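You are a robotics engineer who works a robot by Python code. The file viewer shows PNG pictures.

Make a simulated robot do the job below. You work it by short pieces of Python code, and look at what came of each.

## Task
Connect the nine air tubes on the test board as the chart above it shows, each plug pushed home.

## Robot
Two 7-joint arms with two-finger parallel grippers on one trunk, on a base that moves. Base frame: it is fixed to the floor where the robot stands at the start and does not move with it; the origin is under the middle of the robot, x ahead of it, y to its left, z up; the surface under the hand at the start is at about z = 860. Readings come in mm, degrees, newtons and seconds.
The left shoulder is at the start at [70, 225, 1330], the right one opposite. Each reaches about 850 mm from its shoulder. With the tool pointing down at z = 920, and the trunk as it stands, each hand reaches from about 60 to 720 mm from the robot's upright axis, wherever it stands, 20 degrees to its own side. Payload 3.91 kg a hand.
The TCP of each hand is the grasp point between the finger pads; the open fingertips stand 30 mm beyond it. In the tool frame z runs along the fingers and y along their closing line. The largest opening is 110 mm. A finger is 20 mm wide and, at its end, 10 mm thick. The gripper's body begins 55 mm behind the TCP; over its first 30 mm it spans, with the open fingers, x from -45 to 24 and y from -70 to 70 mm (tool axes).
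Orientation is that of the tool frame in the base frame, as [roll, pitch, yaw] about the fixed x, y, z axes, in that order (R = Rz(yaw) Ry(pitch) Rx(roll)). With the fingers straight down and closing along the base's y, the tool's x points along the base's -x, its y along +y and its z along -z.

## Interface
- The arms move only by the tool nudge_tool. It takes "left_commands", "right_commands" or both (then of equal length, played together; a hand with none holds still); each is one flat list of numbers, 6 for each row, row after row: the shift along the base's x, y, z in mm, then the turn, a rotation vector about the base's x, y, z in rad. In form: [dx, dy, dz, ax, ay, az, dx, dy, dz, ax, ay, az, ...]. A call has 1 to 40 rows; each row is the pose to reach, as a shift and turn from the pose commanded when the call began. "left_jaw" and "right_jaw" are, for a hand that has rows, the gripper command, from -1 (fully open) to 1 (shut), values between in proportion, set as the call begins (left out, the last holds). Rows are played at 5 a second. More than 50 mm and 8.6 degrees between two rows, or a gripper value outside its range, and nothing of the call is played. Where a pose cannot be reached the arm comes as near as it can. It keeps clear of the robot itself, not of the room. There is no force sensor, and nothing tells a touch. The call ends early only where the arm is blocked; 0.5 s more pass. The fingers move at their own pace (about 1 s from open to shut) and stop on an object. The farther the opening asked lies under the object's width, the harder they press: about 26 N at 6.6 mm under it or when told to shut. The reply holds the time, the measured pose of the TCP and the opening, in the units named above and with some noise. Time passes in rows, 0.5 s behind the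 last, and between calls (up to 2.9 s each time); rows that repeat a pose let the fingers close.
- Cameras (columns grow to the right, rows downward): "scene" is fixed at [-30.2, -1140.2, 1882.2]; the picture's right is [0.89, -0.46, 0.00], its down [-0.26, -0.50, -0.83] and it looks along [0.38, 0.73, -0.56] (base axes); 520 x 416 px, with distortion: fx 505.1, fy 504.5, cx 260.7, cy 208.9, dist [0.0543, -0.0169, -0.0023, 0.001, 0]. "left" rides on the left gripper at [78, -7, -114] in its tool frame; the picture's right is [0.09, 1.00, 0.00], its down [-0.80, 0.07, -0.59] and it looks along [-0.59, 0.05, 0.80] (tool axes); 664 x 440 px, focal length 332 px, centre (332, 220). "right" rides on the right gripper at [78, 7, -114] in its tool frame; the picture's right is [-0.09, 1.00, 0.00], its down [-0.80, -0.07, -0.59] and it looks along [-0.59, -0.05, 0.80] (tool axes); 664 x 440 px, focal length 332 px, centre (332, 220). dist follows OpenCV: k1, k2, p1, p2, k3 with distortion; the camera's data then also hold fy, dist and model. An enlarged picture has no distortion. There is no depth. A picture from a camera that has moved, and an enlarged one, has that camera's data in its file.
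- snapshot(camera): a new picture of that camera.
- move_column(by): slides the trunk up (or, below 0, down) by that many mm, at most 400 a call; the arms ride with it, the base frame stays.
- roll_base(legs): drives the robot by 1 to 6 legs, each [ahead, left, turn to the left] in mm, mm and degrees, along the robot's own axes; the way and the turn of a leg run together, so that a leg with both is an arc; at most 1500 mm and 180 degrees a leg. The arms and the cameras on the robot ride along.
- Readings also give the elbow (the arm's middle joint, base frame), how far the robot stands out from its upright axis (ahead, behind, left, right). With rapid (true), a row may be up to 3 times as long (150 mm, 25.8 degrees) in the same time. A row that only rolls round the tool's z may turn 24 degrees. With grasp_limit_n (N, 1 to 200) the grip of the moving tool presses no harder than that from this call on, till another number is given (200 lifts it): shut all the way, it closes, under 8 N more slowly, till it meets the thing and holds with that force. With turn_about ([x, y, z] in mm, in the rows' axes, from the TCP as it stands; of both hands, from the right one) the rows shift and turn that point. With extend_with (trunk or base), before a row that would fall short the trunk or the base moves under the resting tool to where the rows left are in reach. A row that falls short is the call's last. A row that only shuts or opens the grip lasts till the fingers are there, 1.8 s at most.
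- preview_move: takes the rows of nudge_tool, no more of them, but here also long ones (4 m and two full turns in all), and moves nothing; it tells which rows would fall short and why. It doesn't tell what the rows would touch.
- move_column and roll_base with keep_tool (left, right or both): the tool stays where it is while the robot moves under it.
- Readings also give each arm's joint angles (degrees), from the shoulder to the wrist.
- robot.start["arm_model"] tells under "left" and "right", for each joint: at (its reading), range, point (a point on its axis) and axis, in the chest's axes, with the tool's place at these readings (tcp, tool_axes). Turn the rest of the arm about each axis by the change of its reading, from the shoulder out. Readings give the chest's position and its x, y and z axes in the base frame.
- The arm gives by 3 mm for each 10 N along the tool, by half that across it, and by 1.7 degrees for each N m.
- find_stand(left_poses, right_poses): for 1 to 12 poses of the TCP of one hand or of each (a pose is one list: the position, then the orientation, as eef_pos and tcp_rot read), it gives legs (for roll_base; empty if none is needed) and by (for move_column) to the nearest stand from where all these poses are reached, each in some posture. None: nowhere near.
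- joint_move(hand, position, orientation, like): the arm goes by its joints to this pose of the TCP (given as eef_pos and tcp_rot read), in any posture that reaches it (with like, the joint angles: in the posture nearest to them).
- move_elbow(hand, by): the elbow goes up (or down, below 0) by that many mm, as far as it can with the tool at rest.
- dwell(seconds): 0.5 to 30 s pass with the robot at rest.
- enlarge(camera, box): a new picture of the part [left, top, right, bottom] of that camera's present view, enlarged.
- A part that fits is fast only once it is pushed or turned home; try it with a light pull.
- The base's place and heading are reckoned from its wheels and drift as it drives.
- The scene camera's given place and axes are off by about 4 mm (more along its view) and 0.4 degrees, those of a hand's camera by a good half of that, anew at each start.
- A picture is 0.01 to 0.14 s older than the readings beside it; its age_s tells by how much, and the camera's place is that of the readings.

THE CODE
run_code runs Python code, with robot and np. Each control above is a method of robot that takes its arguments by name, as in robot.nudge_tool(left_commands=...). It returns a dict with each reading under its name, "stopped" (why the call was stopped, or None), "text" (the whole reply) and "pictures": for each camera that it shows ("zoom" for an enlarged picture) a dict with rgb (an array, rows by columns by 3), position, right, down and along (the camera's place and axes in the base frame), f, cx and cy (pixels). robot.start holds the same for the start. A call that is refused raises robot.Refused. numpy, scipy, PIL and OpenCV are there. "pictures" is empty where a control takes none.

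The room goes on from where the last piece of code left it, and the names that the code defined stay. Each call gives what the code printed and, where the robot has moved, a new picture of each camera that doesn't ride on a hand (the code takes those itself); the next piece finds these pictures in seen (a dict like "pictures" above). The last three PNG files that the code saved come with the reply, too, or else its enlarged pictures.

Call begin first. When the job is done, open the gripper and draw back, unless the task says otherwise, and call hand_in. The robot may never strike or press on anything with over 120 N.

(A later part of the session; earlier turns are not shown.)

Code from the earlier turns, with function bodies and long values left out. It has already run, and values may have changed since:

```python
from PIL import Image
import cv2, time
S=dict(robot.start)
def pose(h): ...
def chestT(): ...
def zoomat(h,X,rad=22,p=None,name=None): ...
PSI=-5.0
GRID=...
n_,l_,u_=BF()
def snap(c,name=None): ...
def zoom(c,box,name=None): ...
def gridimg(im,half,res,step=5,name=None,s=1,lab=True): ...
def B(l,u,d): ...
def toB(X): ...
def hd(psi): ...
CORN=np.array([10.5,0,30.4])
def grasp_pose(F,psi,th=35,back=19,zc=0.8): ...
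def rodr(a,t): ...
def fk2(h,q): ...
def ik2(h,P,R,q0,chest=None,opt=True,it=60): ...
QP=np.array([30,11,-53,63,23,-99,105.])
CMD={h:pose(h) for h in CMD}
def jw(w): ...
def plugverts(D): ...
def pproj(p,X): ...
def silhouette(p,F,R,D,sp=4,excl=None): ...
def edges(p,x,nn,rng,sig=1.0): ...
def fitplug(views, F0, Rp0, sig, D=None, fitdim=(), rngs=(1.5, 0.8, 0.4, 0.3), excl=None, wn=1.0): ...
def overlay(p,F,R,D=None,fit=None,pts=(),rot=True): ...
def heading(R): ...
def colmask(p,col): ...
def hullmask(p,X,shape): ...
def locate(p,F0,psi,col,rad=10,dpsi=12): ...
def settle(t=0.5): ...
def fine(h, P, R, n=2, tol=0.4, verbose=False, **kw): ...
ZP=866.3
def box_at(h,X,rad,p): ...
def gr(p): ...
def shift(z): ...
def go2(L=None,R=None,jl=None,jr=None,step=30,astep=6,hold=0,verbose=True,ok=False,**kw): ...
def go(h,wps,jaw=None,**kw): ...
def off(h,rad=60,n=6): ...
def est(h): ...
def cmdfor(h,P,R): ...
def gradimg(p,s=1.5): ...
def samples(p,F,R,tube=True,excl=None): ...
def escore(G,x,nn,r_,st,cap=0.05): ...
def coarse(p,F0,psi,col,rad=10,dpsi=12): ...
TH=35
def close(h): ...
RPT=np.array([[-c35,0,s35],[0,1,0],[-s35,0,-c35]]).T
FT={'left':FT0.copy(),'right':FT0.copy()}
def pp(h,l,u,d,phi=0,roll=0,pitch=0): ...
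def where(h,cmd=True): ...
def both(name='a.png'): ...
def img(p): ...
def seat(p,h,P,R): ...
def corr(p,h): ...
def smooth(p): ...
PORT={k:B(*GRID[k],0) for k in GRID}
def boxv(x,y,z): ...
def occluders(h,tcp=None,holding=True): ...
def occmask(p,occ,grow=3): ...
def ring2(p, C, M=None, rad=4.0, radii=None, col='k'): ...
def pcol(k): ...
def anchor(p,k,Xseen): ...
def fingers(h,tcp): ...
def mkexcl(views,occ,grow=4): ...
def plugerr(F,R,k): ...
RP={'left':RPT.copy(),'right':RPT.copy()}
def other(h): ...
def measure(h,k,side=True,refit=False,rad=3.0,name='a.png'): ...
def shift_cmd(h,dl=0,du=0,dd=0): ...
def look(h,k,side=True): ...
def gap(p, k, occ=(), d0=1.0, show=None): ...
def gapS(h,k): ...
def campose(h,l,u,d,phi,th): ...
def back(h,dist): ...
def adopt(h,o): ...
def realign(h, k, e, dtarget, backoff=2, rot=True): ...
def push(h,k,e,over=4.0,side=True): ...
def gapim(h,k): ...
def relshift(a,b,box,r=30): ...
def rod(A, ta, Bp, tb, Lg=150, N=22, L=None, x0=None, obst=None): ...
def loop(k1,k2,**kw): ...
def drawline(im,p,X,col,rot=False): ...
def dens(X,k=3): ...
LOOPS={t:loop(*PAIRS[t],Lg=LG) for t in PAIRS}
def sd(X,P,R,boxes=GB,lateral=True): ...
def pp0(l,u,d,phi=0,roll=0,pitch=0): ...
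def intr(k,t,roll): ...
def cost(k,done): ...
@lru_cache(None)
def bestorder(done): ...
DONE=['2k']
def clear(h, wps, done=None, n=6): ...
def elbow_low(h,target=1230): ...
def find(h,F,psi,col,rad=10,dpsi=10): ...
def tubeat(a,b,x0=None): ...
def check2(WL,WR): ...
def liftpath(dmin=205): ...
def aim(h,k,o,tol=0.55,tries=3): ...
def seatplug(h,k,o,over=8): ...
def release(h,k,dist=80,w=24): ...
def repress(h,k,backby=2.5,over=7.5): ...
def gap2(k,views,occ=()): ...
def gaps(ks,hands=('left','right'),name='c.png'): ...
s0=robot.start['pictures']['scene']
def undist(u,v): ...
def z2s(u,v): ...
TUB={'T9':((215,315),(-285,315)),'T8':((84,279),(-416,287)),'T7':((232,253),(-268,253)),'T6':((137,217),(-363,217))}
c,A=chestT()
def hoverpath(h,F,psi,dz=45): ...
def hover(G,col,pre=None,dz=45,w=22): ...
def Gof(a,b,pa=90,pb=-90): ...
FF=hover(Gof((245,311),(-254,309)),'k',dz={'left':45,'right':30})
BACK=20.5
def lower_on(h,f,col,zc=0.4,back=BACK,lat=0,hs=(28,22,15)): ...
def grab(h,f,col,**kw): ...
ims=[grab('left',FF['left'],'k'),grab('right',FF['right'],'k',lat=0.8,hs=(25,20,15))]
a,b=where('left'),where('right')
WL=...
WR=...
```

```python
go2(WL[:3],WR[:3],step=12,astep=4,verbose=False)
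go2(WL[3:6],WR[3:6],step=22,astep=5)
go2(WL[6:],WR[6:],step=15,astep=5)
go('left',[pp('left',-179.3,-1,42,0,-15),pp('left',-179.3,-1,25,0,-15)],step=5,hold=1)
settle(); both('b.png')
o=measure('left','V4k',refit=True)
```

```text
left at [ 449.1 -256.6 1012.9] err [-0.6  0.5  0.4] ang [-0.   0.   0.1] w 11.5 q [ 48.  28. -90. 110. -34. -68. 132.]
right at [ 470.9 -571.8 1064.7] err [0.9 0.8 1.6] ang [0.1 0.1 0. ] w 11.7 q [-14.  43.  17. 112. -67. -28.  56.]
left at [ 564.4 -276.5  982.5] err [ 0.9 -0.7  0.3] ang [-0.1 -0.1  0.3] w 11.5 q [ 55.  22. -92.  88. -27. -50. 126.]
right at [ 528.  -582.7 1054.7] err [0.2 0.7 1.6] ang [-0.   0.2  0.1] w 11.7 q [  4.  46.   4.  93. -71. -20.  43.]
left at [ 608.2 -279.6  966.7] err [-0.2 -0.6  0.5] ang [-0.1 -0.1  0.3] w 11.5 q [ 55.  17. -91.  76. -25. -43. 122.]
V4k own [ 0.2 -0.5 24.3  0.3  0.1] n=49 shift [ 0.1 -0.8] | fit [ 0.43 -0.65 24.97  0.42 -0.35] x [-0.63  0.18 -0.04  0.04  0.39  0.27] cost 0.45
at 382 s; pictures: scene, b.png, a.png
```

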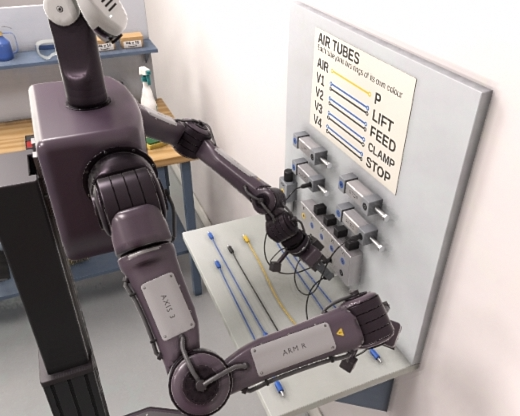

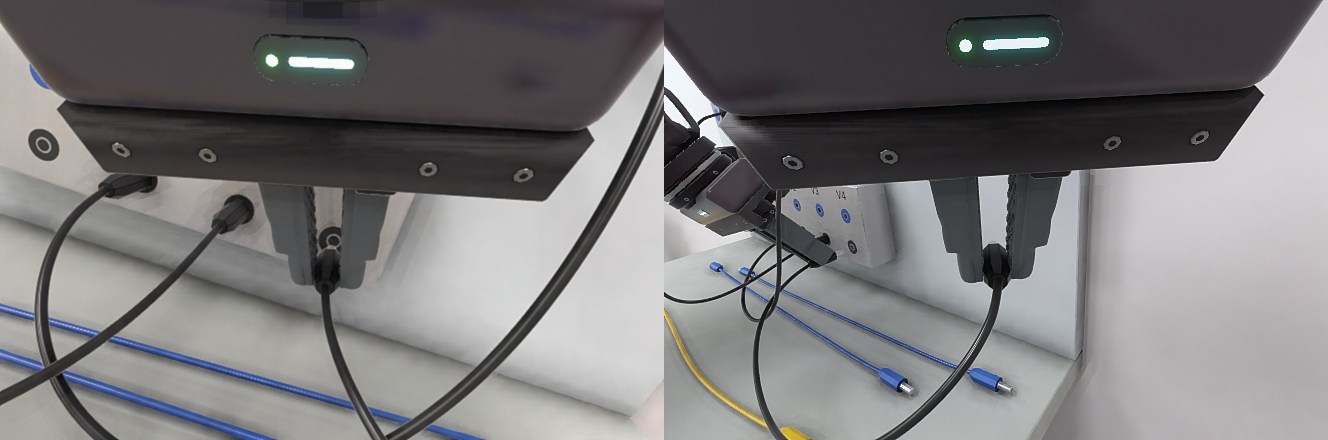

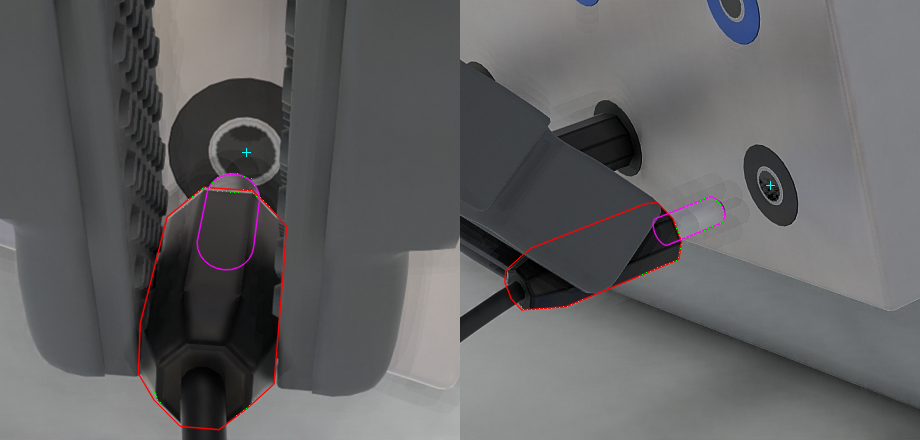

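```python
def release(h,k,dist=80,w=22,path=None):
    go(h,CMD[h],jaw=jw(w),hold=5,verbose=False)
    go(h,path or [back(h,25),back(h,dist)],step=12,verbose=False); settle()
    return gap2(k,[zoomat(other(h),PORT[k]-n_*12,rad=20)])[1]
def finish(h,k,o,dist=80,name='a.png',path=None):
    o=aim(h,k,o); im=seatplug(h,k,o)
    if path is not None: path=path()
    im2=release(h,k,dist,path=path); im2=cv2.resize(im2,(1180,354),interpolation=cv2.INTER_CUBIC)
    Image.fromarray(np.vstack([np.hstack([o['im'][:,460:],im]),im2])).save(name)
finish('left','V4k',o,dist=70)
```

```text
V4k own [ 0.7  0.5 17.3  0.1 -0.1] n=38 shift [ 0.5 -0.4] | fit [ 0.65  0.44 17.11  0.1  -0.43] x [ 0.17 -0.1   0.02 -0.3   0.26  0.1 ] cost 0.31
V4k own [-1.  -0.3 17.3  0.  -0.1] n=50 shift [-0.3 -0.8] | fit [-0.95 -0.43 17.11  0.06 -0.04] x [ 0.16  0.03 -0.1  -0.32 -0.08  0.02] cost 0.25
V4k own [ 0.4  0.6 17.  -0.  -0.2] n=39 shift [-0.2  0.3] | fit [ 0.41  0.61 17.03 -0.07 -0.01] x [-0.03 -0.01  0.01  0.1  -0.13 -0.09] cost 0.27
Traceback (most recent call last):
  File "code73", line 11, in <module>
    finish('left','V4k',o,dist=70)
    ~~~~~~^^^^^^^^^^^^^^^^^^^^^^^^
  File "code73", line 7, in finish
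    o=aim(h,k,o); im=seatplug(h,k,o)
  File "code65", line 6, in aim
    Image.fromarray(o['im']).save('a.png'); raise Exception('not centred')
                                            ^^^^^^^^^^^^^^^^^^^^^^^^^^^^^^
Exception: not centred
at 388 s; pictures: scene, a.png
```

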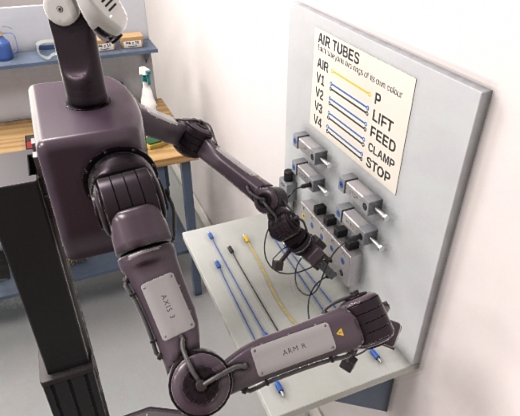

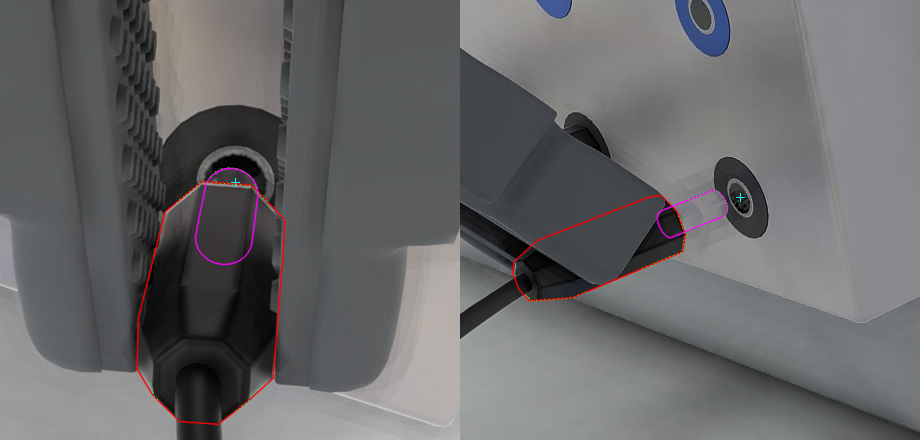

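```python
def aim(h,k,o,tol=0.5,tries=3,first=True):
    if first:
        adopt(h,o); realign(h,k,o['fit'],17); o=measure(h,k,refit=True,name=None)
    ideal=[]
    for i in range(tries):
        adopt(h,o); e=o['fit'].copy(); P=CMD[h][0]; ideal.append(np.array([P@l_-e[0],P@u_-e[1]]))
        assert o['n']>=18,'ring not seen'
        corr_=np.array([P@l_,P@u_])-np.mean(ideal,0)
        if np.hypot(*e[:2])<tol or (i>0 and np.hypot(*corr_)<0.6 and np.hypot(*e[:2])<1.0):
            o['corr']=corr_ if i>0 else e[:2]*0.6; return o
        e[:2]=corr_*(0.7 if i==0 else 1); realign(h,k,e,17,rot=abs(e[4])>0.8); o=measure(h,k,refit=True,name=None)
    Image.fromarray(o['im']).save('a.png'); raise Exception('not centred')
def seatplug(h,k,o,over=8):
    e=o['fit']; P,R=CMD[h]; P=P-o['corr'][0]*l_-o['corr'][1]*u_; Pz=P+(e[2]-0.1)*n_; dn=-(R@RP[h])[:,2]*0.12
    oh=other(h); bxs=box_at(oh,PORT[k]-n_*12,20,snap(oh)); ims=[]; lag=[]
    def rec(): ims.append(img(zoom(oh,bxs))[110:330,150:510]); lag.append(round(float((Pz-pose(h)[0])@n_),1))
    go(h,[(P+2*n_,R),(Pz-7*n_,R)],step=1.5,hold=1,verbose=False); rec()
    if lag[-1]>10.5:
        go(h,(P,R),step=2,verbose=False); Image.fromarray(ims[0]).save('a.png'); raise Exception('nipple did not enter %s'%lag)
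    go(h,(Pz+(over-2)*(n_+dn),R),step=1.5,hold=3,verbose=False); rec()
    go(h,(Pz+over*(n_+dn),R),step=1,hold=3,verbose=False); rec()
    go(h,(Pz-2.5*n_,R),step=2,hold=2,verbose=False); rec()
    go(h,(Pz+0.3*n_,R),step=2,hold=1,verbose=False)
    print(k,'short of home by reading (7 before, push, push, pull):',lag)
    return np.vstack([np.hstack(ims[:2]),np.hstack(ims[2:])])
def finish(h,k,o,dist=80,name='a.png',path=None,first=True):
    o=aim(h,k,o,first=first); im=seatplug(h,k,o)
    if path is not None: path=path()
    im2=release(h,k,dist,path=path); im2=cv2.resize(im2,(1180,354),interpolation=cv2.INTER_CUBIC)
    Image.fromarray(np.vstack([np.hstack([o['im'][:,460:],im]),im2])).save(name)
o=measure('left','V4k',refit=True,name=None)
finish('left','V4k',o,dist=70,first=False)
```

```text
V4k own [ 0.4  0.6 17.  -0.  -0.2] n=39 shift [-0.2  0.3] | fit [ 0.42  0.61 17.02 -0.05 -0.01] x [-0.01 -0.01  0.01  0.02 -0.13 -0.07] cost 0.26
V4k own [ 0.2 -0.3 17.1 -0.  -0. ] n=42 shift [ 0.  -0.1] | fit [ 0.15 -0.42 16.93 -0.05  0.02] x [ 0.14  0.01 -0.09  0.12 -0.04 -0.06] cost 0.28
V4k short of home by reading (7 before, push, push, pull): [8.7, 0.2, 0.3, 0.6]
V4k GAP 0.14 coarse 0.0 -18 0.75 rings [45] [-0.14  0.06 -0.16 -1.55 -0.21  1.29]
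at 404 s; pictures: scene, a.png
```

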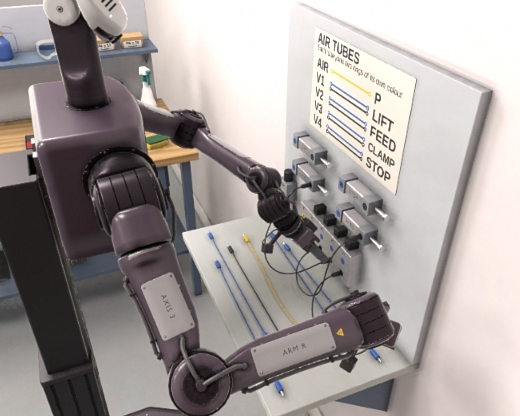

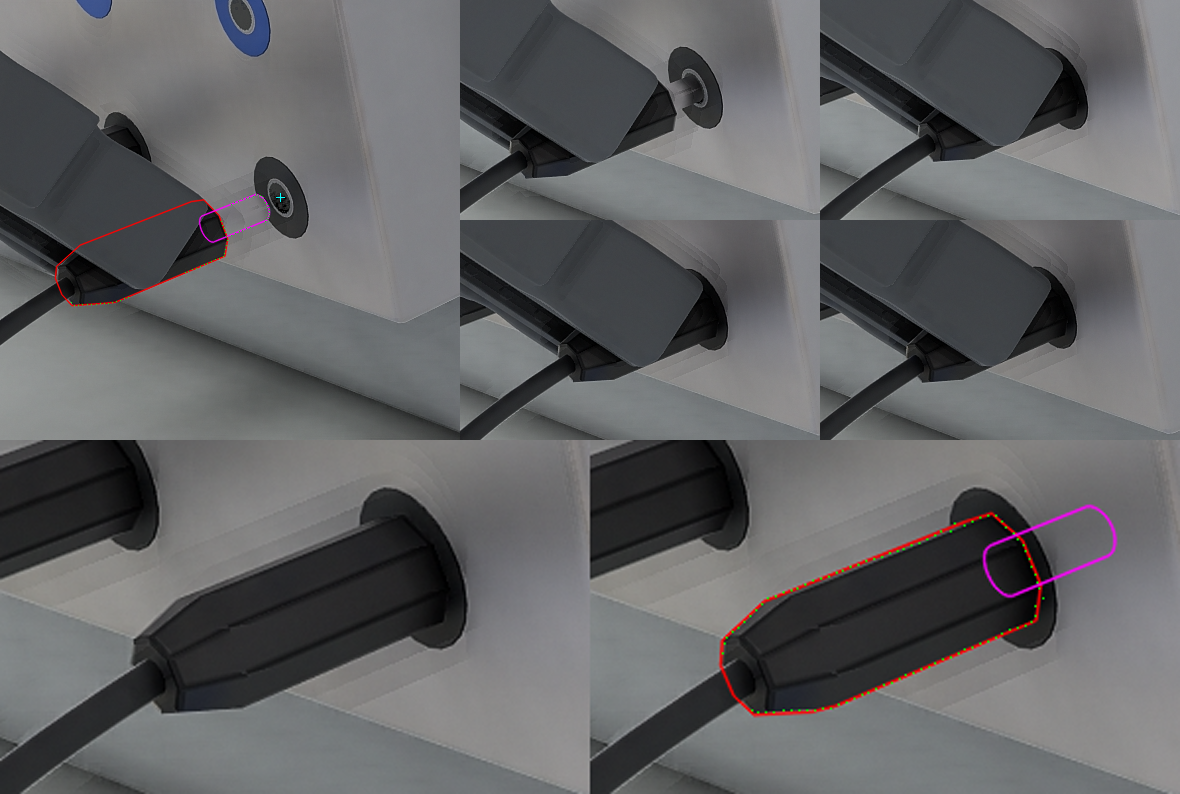

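```python
print(where('left'))
WL=[pp0(-130,120,80,0,-5),pp0(-90,230,90,-15),campose('left',90,335,200,-40,45)]
WR=[pp('right',-400,170,120,25),pp('right',-300,245,110,10),pp('right',-245,261,45,0)]
clear('left',WL);clear('right',WR)
if go2(WL,WR,preview=True):
    go2(WL,WR,step=20,astep=5)
    go('right',pp('right',-245,261,25),step=4,hold=1); settle(); both('b.png')
    o=measure('right','STOPk',refit=True)
```

```text
[-164.7   53.7   40.7   -0.3]
left clear (loop,plug,plane,table): [(46, 65, 50, 138), (98, 114, 83, 214), (101, 103, 54, 316)]
right clear (loop,plug,plane,table): [(148, 168, 77, 177), (107, 120, 110, 260), (87, 86, 49, 325)]
left at [ 589.5  -97.  1252.6] err [-0.3 -0.3  1.8] ang [ 0.  -0.2  0.1] w 21.5 q [ 77.  65. -72. 120. -54. -11.  98.]
right at [ 582.9 -347.7 1231.1] err [0.7 1.5 2. ] ang [-0.1  0.1  0.1] w 11.7 q [ 94.  37. -88. 110. -82. -29. 160.]
right at [ 601.8 -352.2 1231. ] err [-0.3 -1.3  1.9] ang [-0.2  0.1  0.1] w 11.7 q [ 99.  36. -95. 106. -76. -26. 158.]
STOPk own [-0.7  0.7 25.5  0.1 -0.1] n=53 shift [-0.9  0.1] | fit [-0.74  0.66 26.82  0.14 -0.31] x [-1.36 -0.08 -0.04 -0.26  0.19 -0.  ] cost 0.39
at 411 s; pictures: scene, b.png, a.png
```

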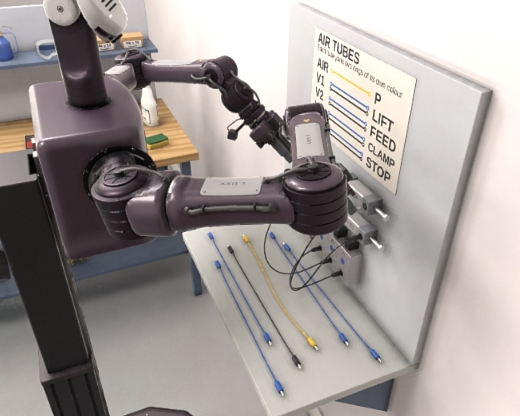

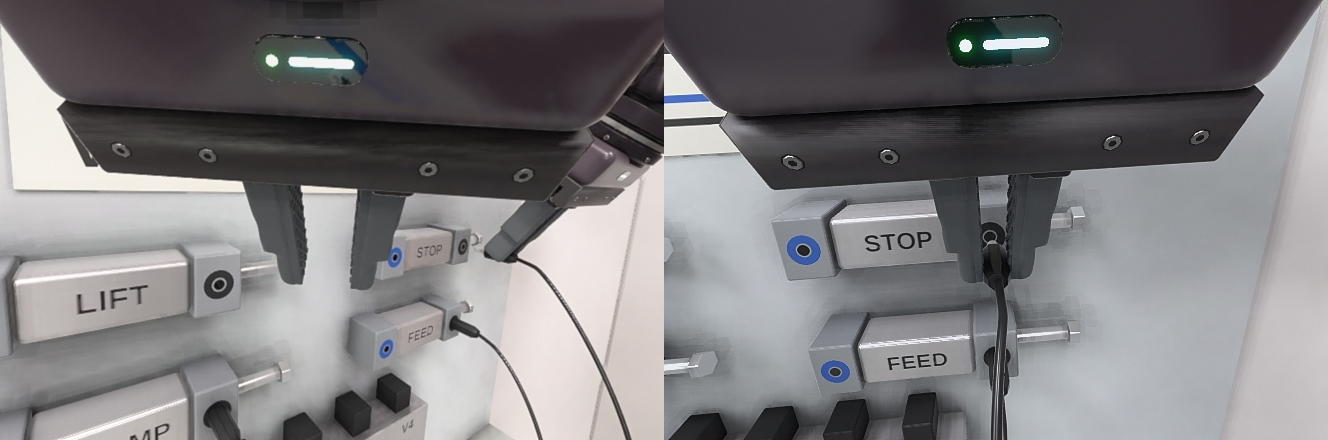

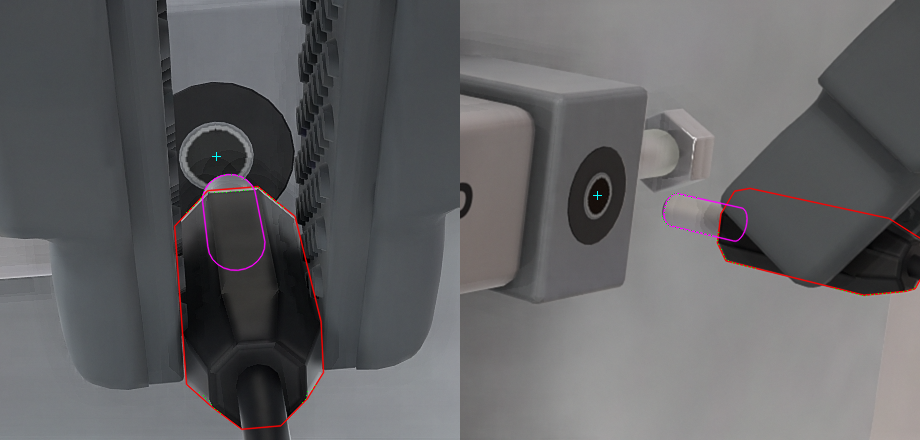

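```python
finish('right','STOPk',o,dist=45)
DONE.append('4k')
```

```text
STOPk own [ 0.7  0.1 17.   0.1  0. ] n=52 shift [-0.2  0. ] | fit [ 0.72 -0.   16.67  0.22  0.1 ] x [ 0.29  0.   -0.11 -0.13 -0.08  0.11] cost 0.33
STOPk own [-0.4 -0.  17.4  0.2  0.1] n=46 shift [-0.1 -0.1] | fit [-0.41  0.06 17.5   0.29  0.1 ] x [-0.14  0.01  0.08 -0.06 -0.01  0.04] cost 0.31
STOPk short of home by reading (7 before, push, push, pull): [8.0, -0.1, -0.2, 0.2]
STOPk GAP -0.12 coarse 0.0 9 0.71 rings [46] [ 0.12 -0.06  0.05 -3.21 -0.42 -0.86]
at 427 s; pictures: scene, a.png
```

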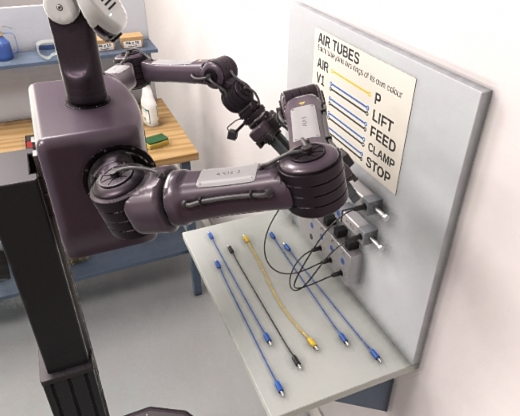

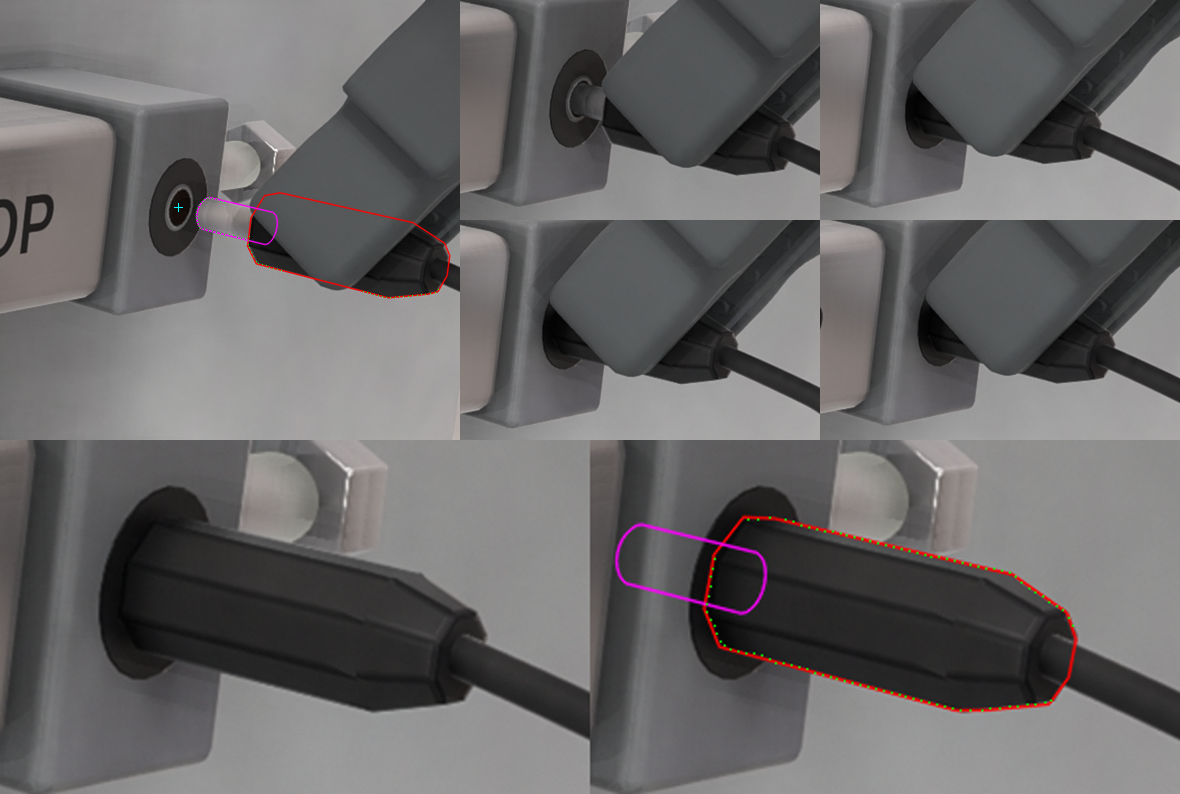

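```python
pre={'left':[pp0(90,270,120,-20),pp0(150,170,190,0)],'right':[pp0(-320,290,100,10),pp0(-380,180,180,5)]}
FF=hover(Gof((138,218),(-363,219)),'k',pre=pre,w=24)
def probe(k,rolls,ds=(0,25,50,80,110,150,190),offs=((0,0),)):
    X=np.vstack([dens(LOOPS[t]) for t in DONE])
    for r in rolls:
        for sl,su in offs:
            print(k,r,(sl,su),[int(sd(X,*pp0(GRID[k][0]+sl*max(0,d-25)/100,GRID[k][1]+su*max(0,d-25)/100,d,0,r)).min()-2) for d in ds])
probe('V1k',[-45,-30,0,15,30,45],offs=((0,0),(-40,35)))
print(toB(LOOPS['3k'])[::2])
```

```text
left clear (loop,plug,plane,table): [(109, 109, 64, 347), (129, 148, 128, 247), (116, 193, 196, 117), (64, 174, 180, 72), (17, 144, 162, 46)]
right clear (loop,plug,plane,table): [(30, 35, 39, 367), (81, 108, 112, 257), (92, 192, 188, 117), (55, 176, 181, 72), (7, 145, 163, 46)]
left [-34.  43. -10. 128.  -2. -57.  53.] [42.2, 232.6, 1231.0]
right [-21.  49. -31. 128.  16. -64.  51.] [19.9, -639.3, 1232.0]
left at [469.4  15.5 936.9] err [-0.6 -1.7  0.2] ang [ 0.2 -0.2  0.3] w 24.5 q [  26.   32.  -75.   88.   63. -110.   87.]
right at [ 430.1 -426.2  938. ] err [-0.1  0.2  1.3] ang [0.  0.5 0.3] w 23.8 q [  28.   27.  -78.   86.   58. -113.   94.]
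left plug [472.4  43.3 866.3] 85.3 score 0.69 board [136.4 -76.7 217.9]
right plug [ 429.6 -451.8  866.3] -95.1 score 0.72 board [-360.5  -76.7  217.4]
V1k -45 (0, 0) [3, -6, -13, -9, -5, -7, 29]
V1k -45 (-40, 35) [3, -6, -23, -13, 0, 33, 64]
V1k -30 (0, 0) [-10, -12, -28, -17, -11, -7, 29]
V1k -30 (-40, 35) [-10, -12, -28, -15, 6, 36, 66]
V1k 0 (0, 0) [-16, -13, -27, -16, -6, -6, 29]
V1k 0 (-40, 35) [-16, -13, -19, -6, 20, 38, 73]
V1k 15 (0, 0) [1, -2, -8, -5, 0, -7, 28]
V1k 15 (-40, 35) [1, -2, -1, 17, 33, 40, 77]
V1k 30 (0, 0) [27, 18, 7, 13, 7, -8, 28]
V1k 30 (-40, 35) [27, 18, 16, 32, 35, 44, 81]
V1k 45 (0, 0) [11, 15, 25, 30, 12, -8, 28]
V1k 45 (-40, 35) [11, 15, 25, 30, 38, 48, 71]
[[-120.     0.    30.3]
 [-115.7   -7.6   69.2]
 [-101.2  -20.5  104. ]
 [ -75.6  -27.9  133.5]
 [ -42.2  -21.3  153.9]
 [ -10.1    0.8  161.4]
 [  12.9   32.8  156.3]
 [  25.2   68.1  142.4]
 [  29.4  102.7  122.9]
 [  28.9  134.4   98.6]
 [  26.5  160.1   68.1]
 [  25.   172.    30.3]]
at 441 s; pictures: scene, b.png, a.png
```

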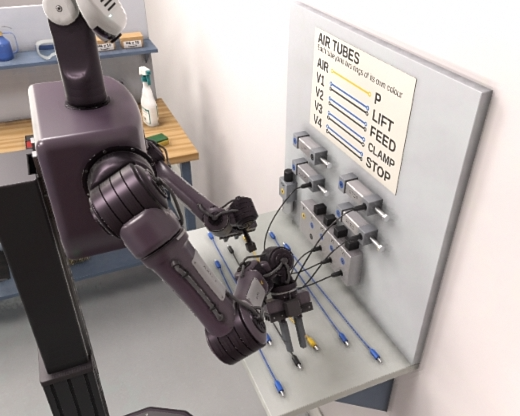

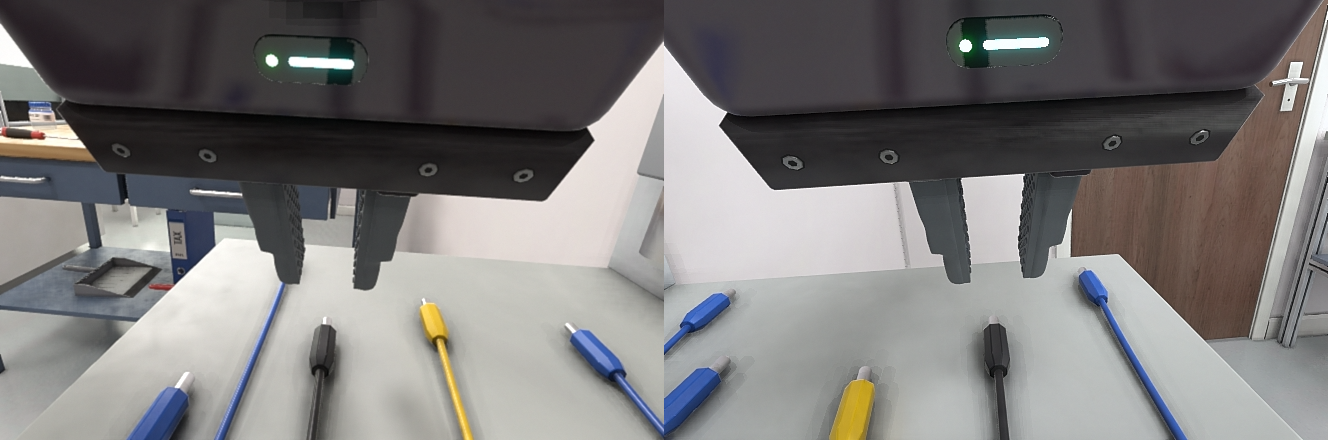

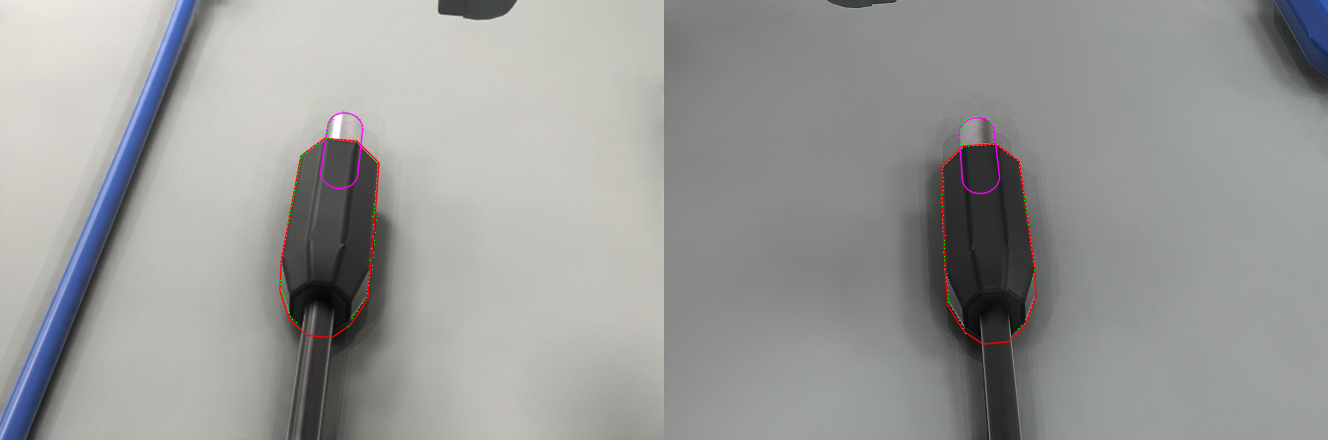

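```python
ims=[grab(h,FF[h],'k') for h in('left','right')]
Image.fromarray(np.vstack(ims)).save('a.png')
WL,WR=liftpath(dmin=240)
WL+=[pp('left',135,75,205,25),pp('left',220,100,180,-10),pp('left',245,100,150,-30),pp('left',275,90,90,-38)]
WR+=[pp('right',-250,65,225,-25,10),pp('right',-95,60,205,0,25),pp('right',-45,40,130,0,30),pp('right',-10,10,55,0,30)]
okk=check2(WL,WR)
```

```text
left plug [472.4  42.5 866.3] 85.5 score 0.79
left at [470.   13.9 892.3] err [ 0.4 -0.5  1.9] ang [0.3 0.3 0.1] w 24.5 q [  19.   24.  -67.   77.   63. -101.   83.]
left at [470.   14.4 892.7] err [0.4 0.  2.3] ang [ 0.1 -0.1 -0.1] w 11.4 q [  19.   24.  -67.   77.   64. -100.   83.]
right plug [ 429.2 -452.1  866.3] -95.0 score 0.77
right at [ 431.9 -422.7  890.4] err [-0.4 -0.4  1.3] ang [ 0.3 -0.   0.3] w 23.8 q [  22.   20.  -72.   75.   59. -103.   91.]
right at [ 432.4 -423.8  890.5] err [ 0.1 -1.5  1.4] ang [0.3 0.1 0.2] w 11.6 q [  22.   20.  -72.   75.   59. -103.   91.]
chord,height,loop,hands [(432, 1, 70, 90), (430, 8, 82, 85), (412, 45, 107, 83), (360, 82, 93, 177), (323, 91, 129, 248), (311, 78, 49, 246), (315, 59, 34, 253)]
left clear (loop,plug,plane,table): [(7, 145, 162, 1), (9, 146, 162, 16), (28, 155, 168, 54), (75, 170, 190, 107), (117, 183, 180, 157), (183, 233, 143, 177), (206, 243, 74, 167)]
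right clear (loop,plug,plane,table): [(4, 143, 161, 0), (6, 145, 162, 15), (11, 155, 167, 54), (44, 172, 195, 104), (54, 185, 209, 129), (37, 107, 134, 108), (16, 38, 59, 78)]
at 454 s; pictures: scene, a.png
```

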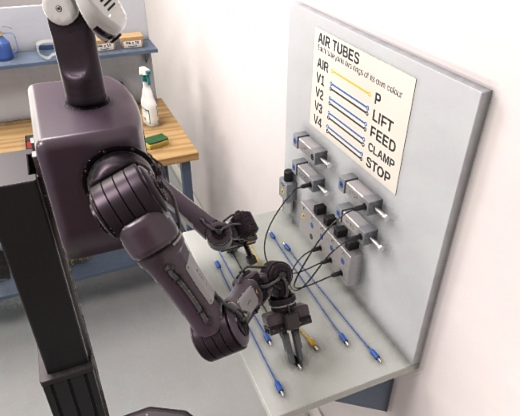

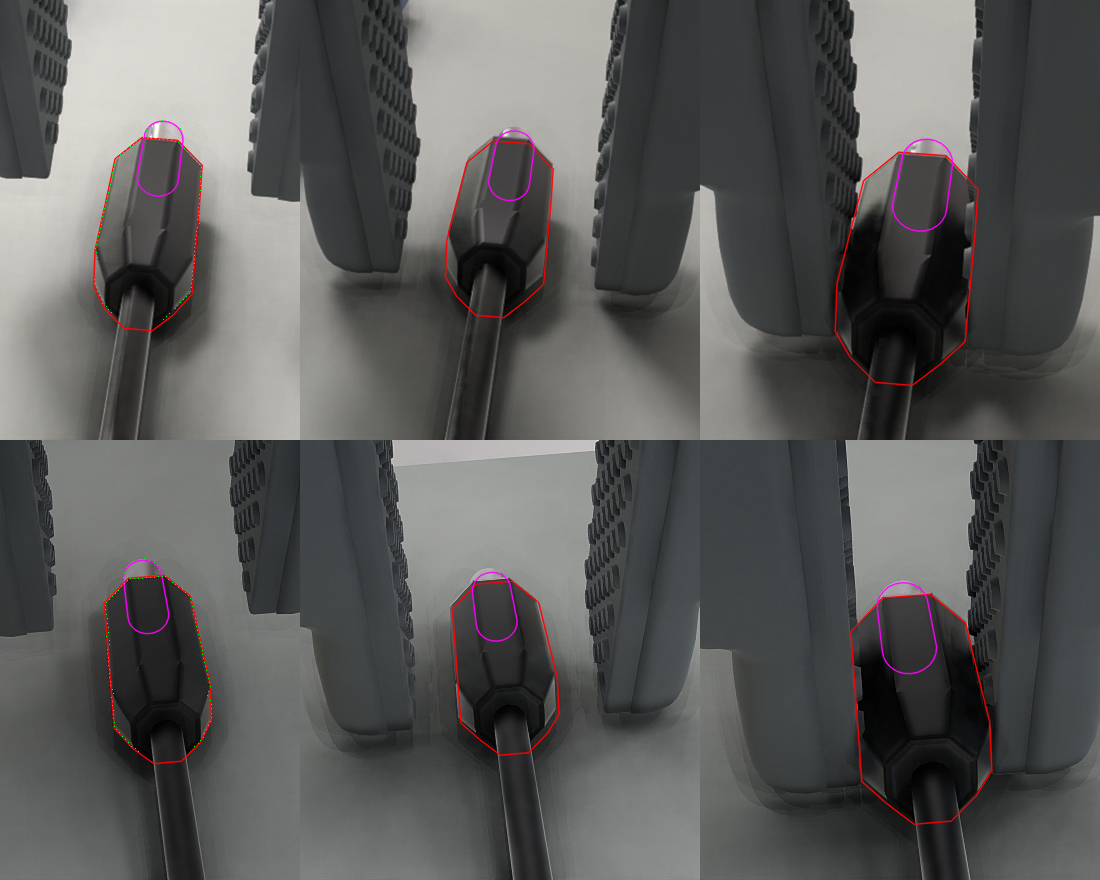

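```python
assert okk
def carry(WL,WR,h,k,roll):
    go2(WL[:3],WR[:3],step=12,astep=4,verbose=False)
    go2(WL[3:-2],WR[3:-2],step=22,astep=5,verbose=False)
    go2(WL[-2:],WR[-2:],step=15,astep=5)
    o_=off(h); l,u=np.array(GRID[k])-[o_[:3]@l_,o_[2]]
    go(h,[pp(h,l,u,40,0,roll),pp(h,l,u,25,0,roll)],step=5,hold=1)
    settle(); both('b.png'); zoom('scene',[190,120,420,370],'c.png')
    return measure(h,k,refit=True)
o=carry(WL,WR,'right','V1k',30)
```

```text
left at [ 592.1  189.2 1060.4] err [ 1.7 -1.   2.3] ang [ 0.1 -0.1  0. ] w 11.4 q [  6.  54.   5.  83. -71. -10.  36.]
right at [ 590.6 -127.   976.6] err [-1.  -0.4  1.9] ang [-0.   0.1  0.3] w 11.6 q [ 22.   6. -54.  77.  -7. -43.  76.]
right at [ 622.6 -118.5  965.1] err [0.2 0.4 2.3] ang [-0.2  0.1  0.2] w 11.6 q [ 26.   1. -53.  68.  -8. -39.  75.]
V1k own [ 0.1  0.3 25.8  0.2 -0.1] n=67 shift [-0.3  0.5] | fit [-0.19  0.44 25.89  0.17 -0.46] x [-0.13 -0.16  0.39 -1.22  0.32 -0.2 ] cost 0.63
at 469 s; pictures: scene, b.png, c.png, a.png
```

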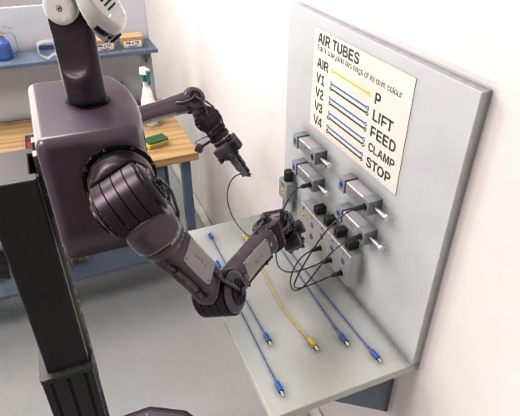

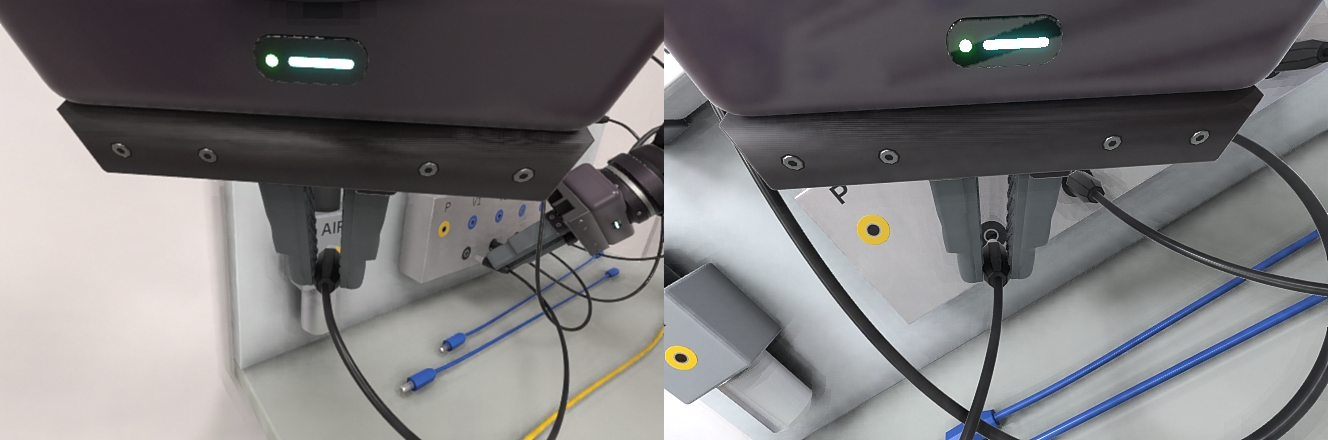

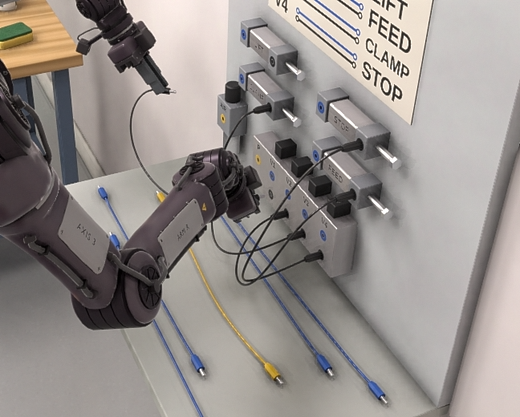

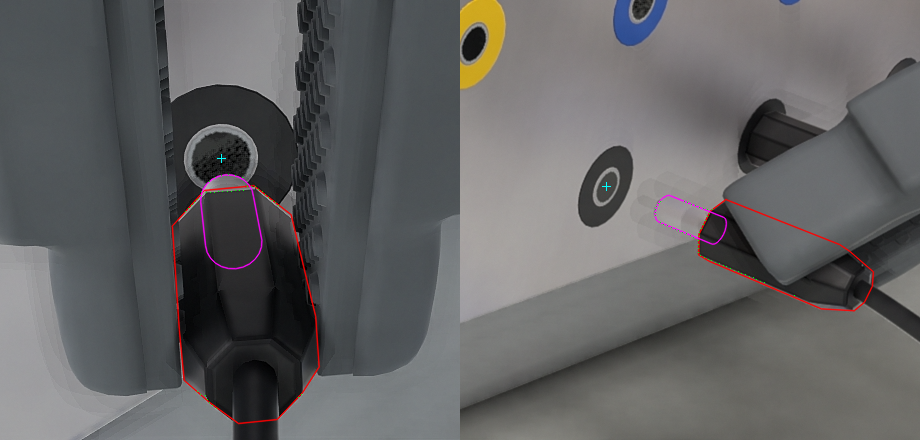

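```python
finish('right','V1k',o,dist=70)
```

```text
V1k own [-0.2  0.5 16.6  0.1  0. ] n=48 shift [-0.5  1. ] | fit [-0.06  0.51 16.48  0.28  0.11] x [ 0.14  0.06 -0.05 -1.62  0.02  0.2 ] cost 0.46
V1k own [ 0.4 -0.3 16.9  0.3  0.1] n=54 shift [0.3 0.3] | fit [ 0.43 -0.18 17.12  0.5   0.17] x [-0.21  0.04  0.1  -1.81  0.06  0.19] cost 0.42
V1k short of home by reading (7 before, push, push, pull): [9.3, -0.2, -0.2, 0.2]
V1k GAP -0.17 coarse 0.0 -18 0.68 rings [36] [ 0.17  0.02 -0.09 -1.58  0.27 -0.85]
at 485 s; pictures: scene, a.png
```

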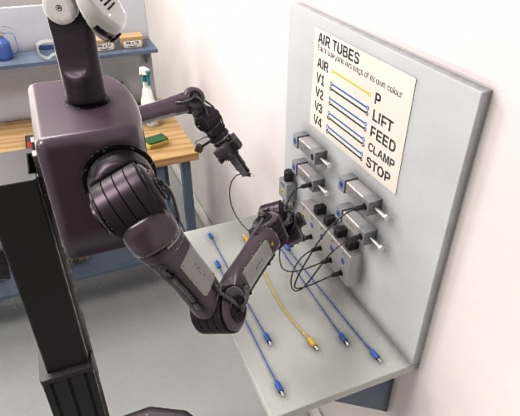

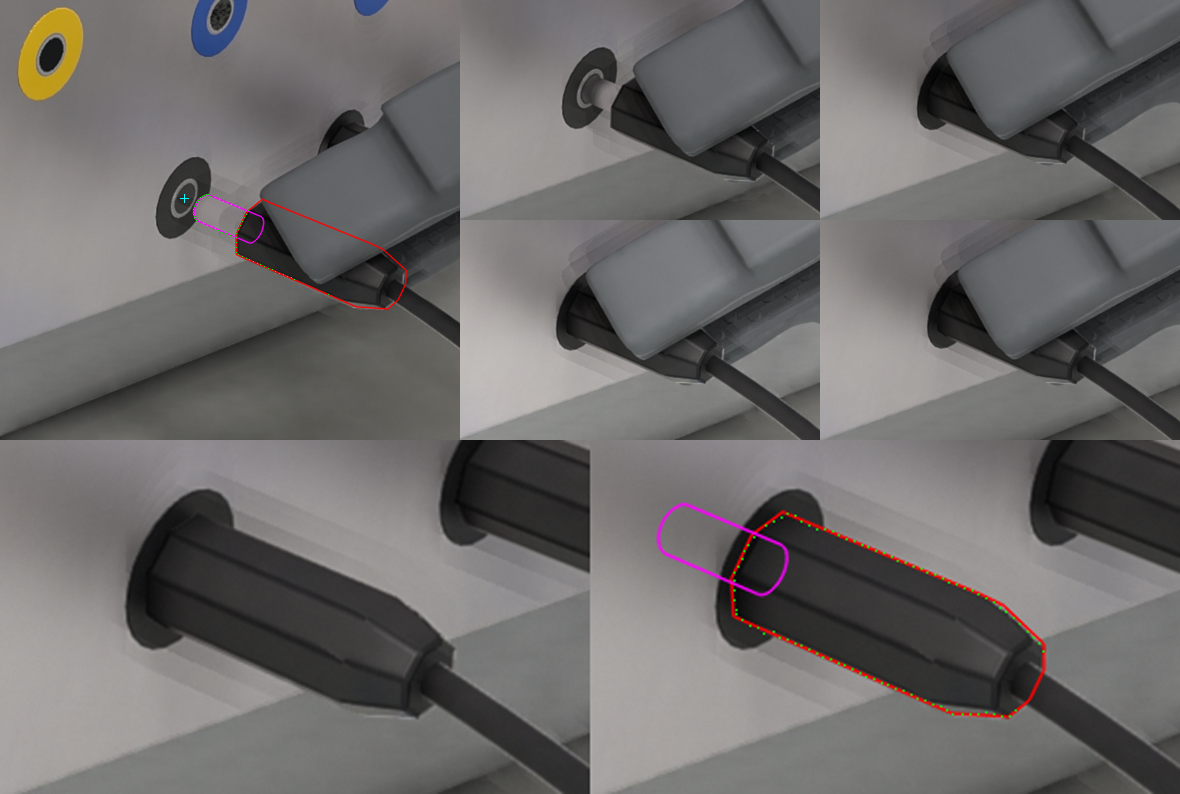

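```python
print(where('right'))
WR=[pp0(-70,130,75,0,15),pp0(-110,260,95,15),campose('right',-305,345,205,40,45)]
WL=[pp('left',200,180,110,-25),pp('left',100,245,110,-10),pp('left',25,261,45,0)]
def second(WL,WR,h,k,roll=0):
    clear('left',WL);clear('right',WR)
    assert go2(WL,WR,preview=True,step=45,astep=8)
    go2(WL,WR,step=20,astep=5)
    o_=off(h); l,u=np.array(GRID[k])-[o_[:3]@l_,o_[2]]
    go(h,pp(h,l,u,25,0,roll),step=4,hold=1); settle(); both('b.png')
    return measure(h,k,refit=True)
o=second(WL,WR,'left','LIFTk')
```

```text
[-28.4  46.9  40.1  -0.1]
left clear (loop,plug,plane,table): [(162, 179, 80, 182), (115, 127, 105, 268), (86, 86, 49, 325)]
right clear (loop,plug,plane,table): [(44, 54, 49, 129), (84, 94, 79, 225), (41, 51, 60, 343)]
left at [ 606.1  -81.9 1230.6] err [ 0.4 -1.7  1.5] ang [ 0.1 -0.2  0. ] w 11.4 q [ 83.  46. -75. 112. -84. -33. 150.]
right at [ 563.5 -324.1 1264.4] err [ 0.1 -0.5  1. ] ang [-0.3  0.  -0. ] w 22.5 q [ 89.  56. -83. 120. -54. -15. 109.]
left at [ 626.   -79.3 1229.3] err [0.2 1.  0.8] ang [ 0.1 -0.2 -0. ] w 11.4 q [ 92.  46. -87. 108. -76. -28. 149.]
LIFTk own [ 2.  -0.1 24.6 -0.   0.2] n=47 shift [0.4 0. ] | fit [ 2.06 -0.93 22.43  0.03  0.2 ] x [ 2.16  0.03 -0.87 -0.61 -0.02  0.04] cost 0.40
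at 494 s; pictures: scene, b.png, a.png
```

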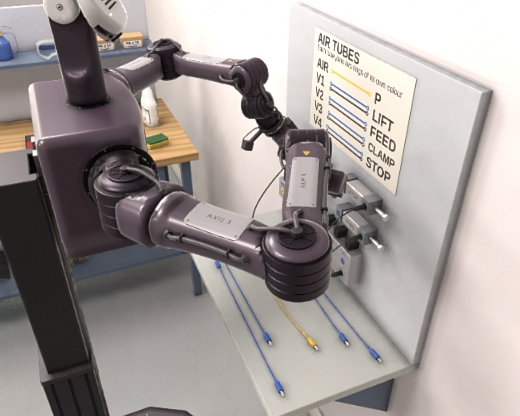

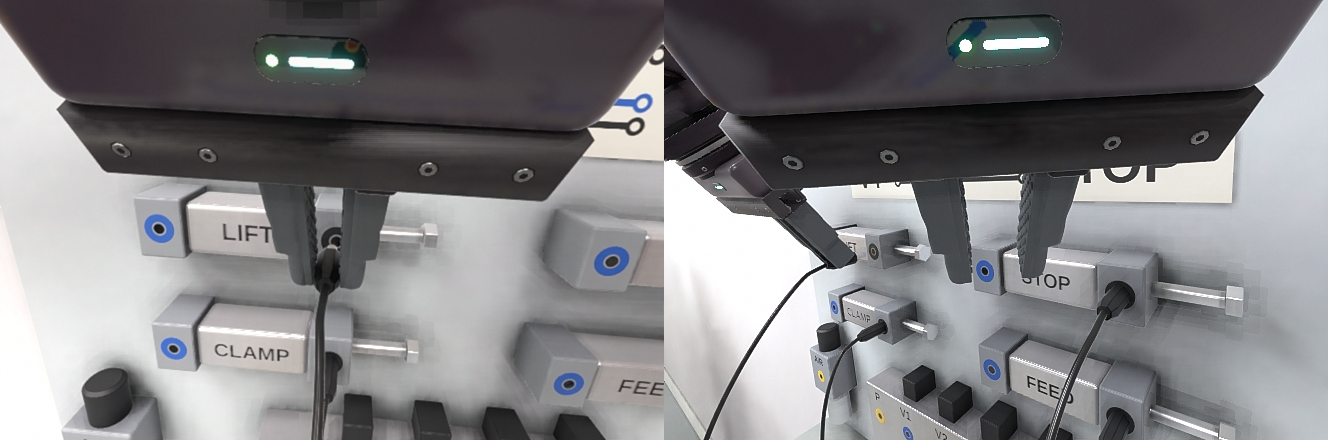

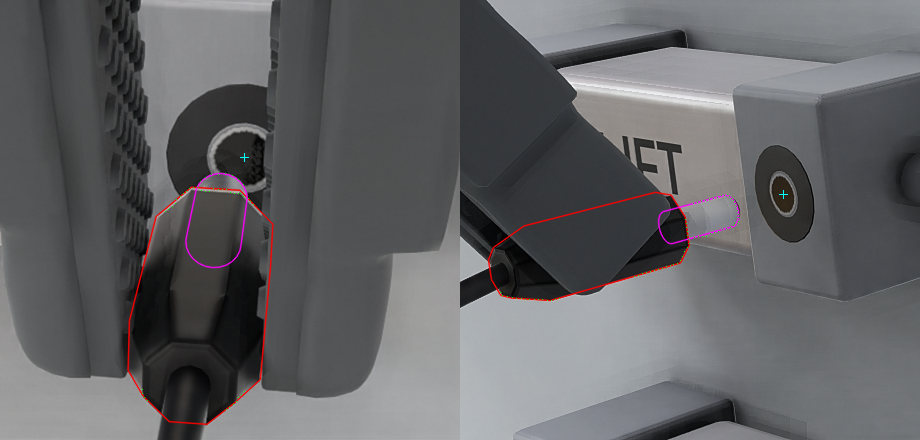

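```python
finish('left','LIFTk',o,dist=45)
DONE.append('1k')
print(bestorder(tuple(sorted(DONE))))
for k in('V1b','V2b','V3b','V4b','P'): probe(k,[-45,-30,-15,0,15,30,45])
```

```text
LIFTk own [-0.5  0.7 17.2  0.   0.1] n=43 shift [-0.2  0.6] | fit [-0.57  0.77 17.4  -0.16  0.27] x [-0.15 -0.01  0.07  0.31 -0.21 -0.17] cost 0.29
LIFTk own [-0.2 -0.1 16.9 -0.2  0.3] n=43 shift [-0.6  0.6] | fit [-0.27 -0.04 17.06 -0.23  0.27] x [-0.17 -0.02  0.08  0.21  0.02 -0.06] cost 0.28
LIFTk short of home by reading (7 before, push, push, pull): [8.6, 0.6, 0.4, 0.0]
LIFTk GAP 0.15 coarse 0.0 -9 0.61 rings [44] [-0.15  0.02 -0.05  2.52 -0.74  0.48]
(np.float64(47.227661094975886), (('y', [(7, -30), (0, 0)]), ('3b', [(0, 0), (0, 0)]), ('1b', [(15, 30), (0, 0)]), ('4b', [(3, -15), (0, 0)]), ('2b', [(0, 0), (23, -45)])))
V1b -45 (0, 0) [-8, -16, -8, -10, -10, -8, 24]
V1b -30 (0, 0) [-20, -30, -16, -24, -20, -9, 23]
V1b -15 (0, 0) [-30, -32, -19, -23, -22, -8, 22]
V1b 0 (0, 0) [-19, -29, -17, -24, -20, -5, 21]
V1b 15 (0, 0) [-5, -8, -5, -9, -9, -3, 20]
V1b 30 (0, 0) [15, 8, 13, 7, 10, -2, 19]
V1b 45 (0, 0) [26, 24, 26, 24, 13, 0, 20]
V2b -45 (0, 0) [-14, -25, -26, -18, -29, -2, 36]
V2b -30 (0, 0) [-43, -35, -30, -16, -22, 0, 37]
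V2b -15 (0, 0) [-7, -3, 0, -3, -2, 5, 40]
V2b 0 (0, 0) [27, 28, 27, 26, 26, 28, 53]
V2b 15 (0, 0) [34, 34, 37, 43, 45, 47, 62]
V2b 30 (0, 0) [30, 29, 32, 39, 51, 51, 65]
V2b 45 (0, 0) [-4, 0, 9, 24, 33, 49, 69]
V3b -45 (0, 0) [-26, -27, -18, -6, 1, 21, 49]
V3b -30 (0, 0) [-2, 5, 13, 24, 23, 38, 58]
V3b -15 (0, 0) [34, 34, 38, 45, 52, 57, 75]
V3b 0 (0, 0) [36, 35, 40, 49, 54, 54, 73]
V3b 15 (0, 0) [31, 33, 36, 32, 35, 40, 61]
V3b 30 (0, 0) [-13, -7, -2, 7, 4, 18, 47]
V3b 45 (0, 0) [-40, -35, -27, -15, -14, 4, 42]
V4b -45 (0, 0) [12, 10, 23, 28, 24, 23, 42]
V4b -30 (0, 0) [30, 29, 31, 33, 21, 19, 38]
V4b -15 (0, 0) [26, 19, 21, 19, 19, 18, 36]
V4b 0 (0, 0) [4, 1, 1, 1, 3, 15, 34]
V4b 15 (0, 0) [-23, -22, -19, -20, -20, 9, 34]
V4b 30 (0, 0) [-31, -35, -23, -23, -21, 7, 35]
V4b 45 (0, 0) [-17, -26, -23, -23, -22, 6, 37]
P -45 (0, 0) [33, 24, 28, 29, 19, 17, 30]
P -30 (0, 0) [13, 5, 10, 11, 14, 15, 28]
P -15 (0, 0) [-7, -10, -6, -7, -5, 11, 27]
P 0 (0, 0) [-19, -30, -15, -24, -20, 7, 27]
P 15 (0, 0) [-32, -33, -20, -22, -21, 2, 28]
P 30 (0, 0) [-20, -30, -15, -24, -21, 0, 30]
P 45 (0, 0) [-8, -14, -7, -13, -12, 0, 32]
at 510 s; pictures: scene, a.png
```

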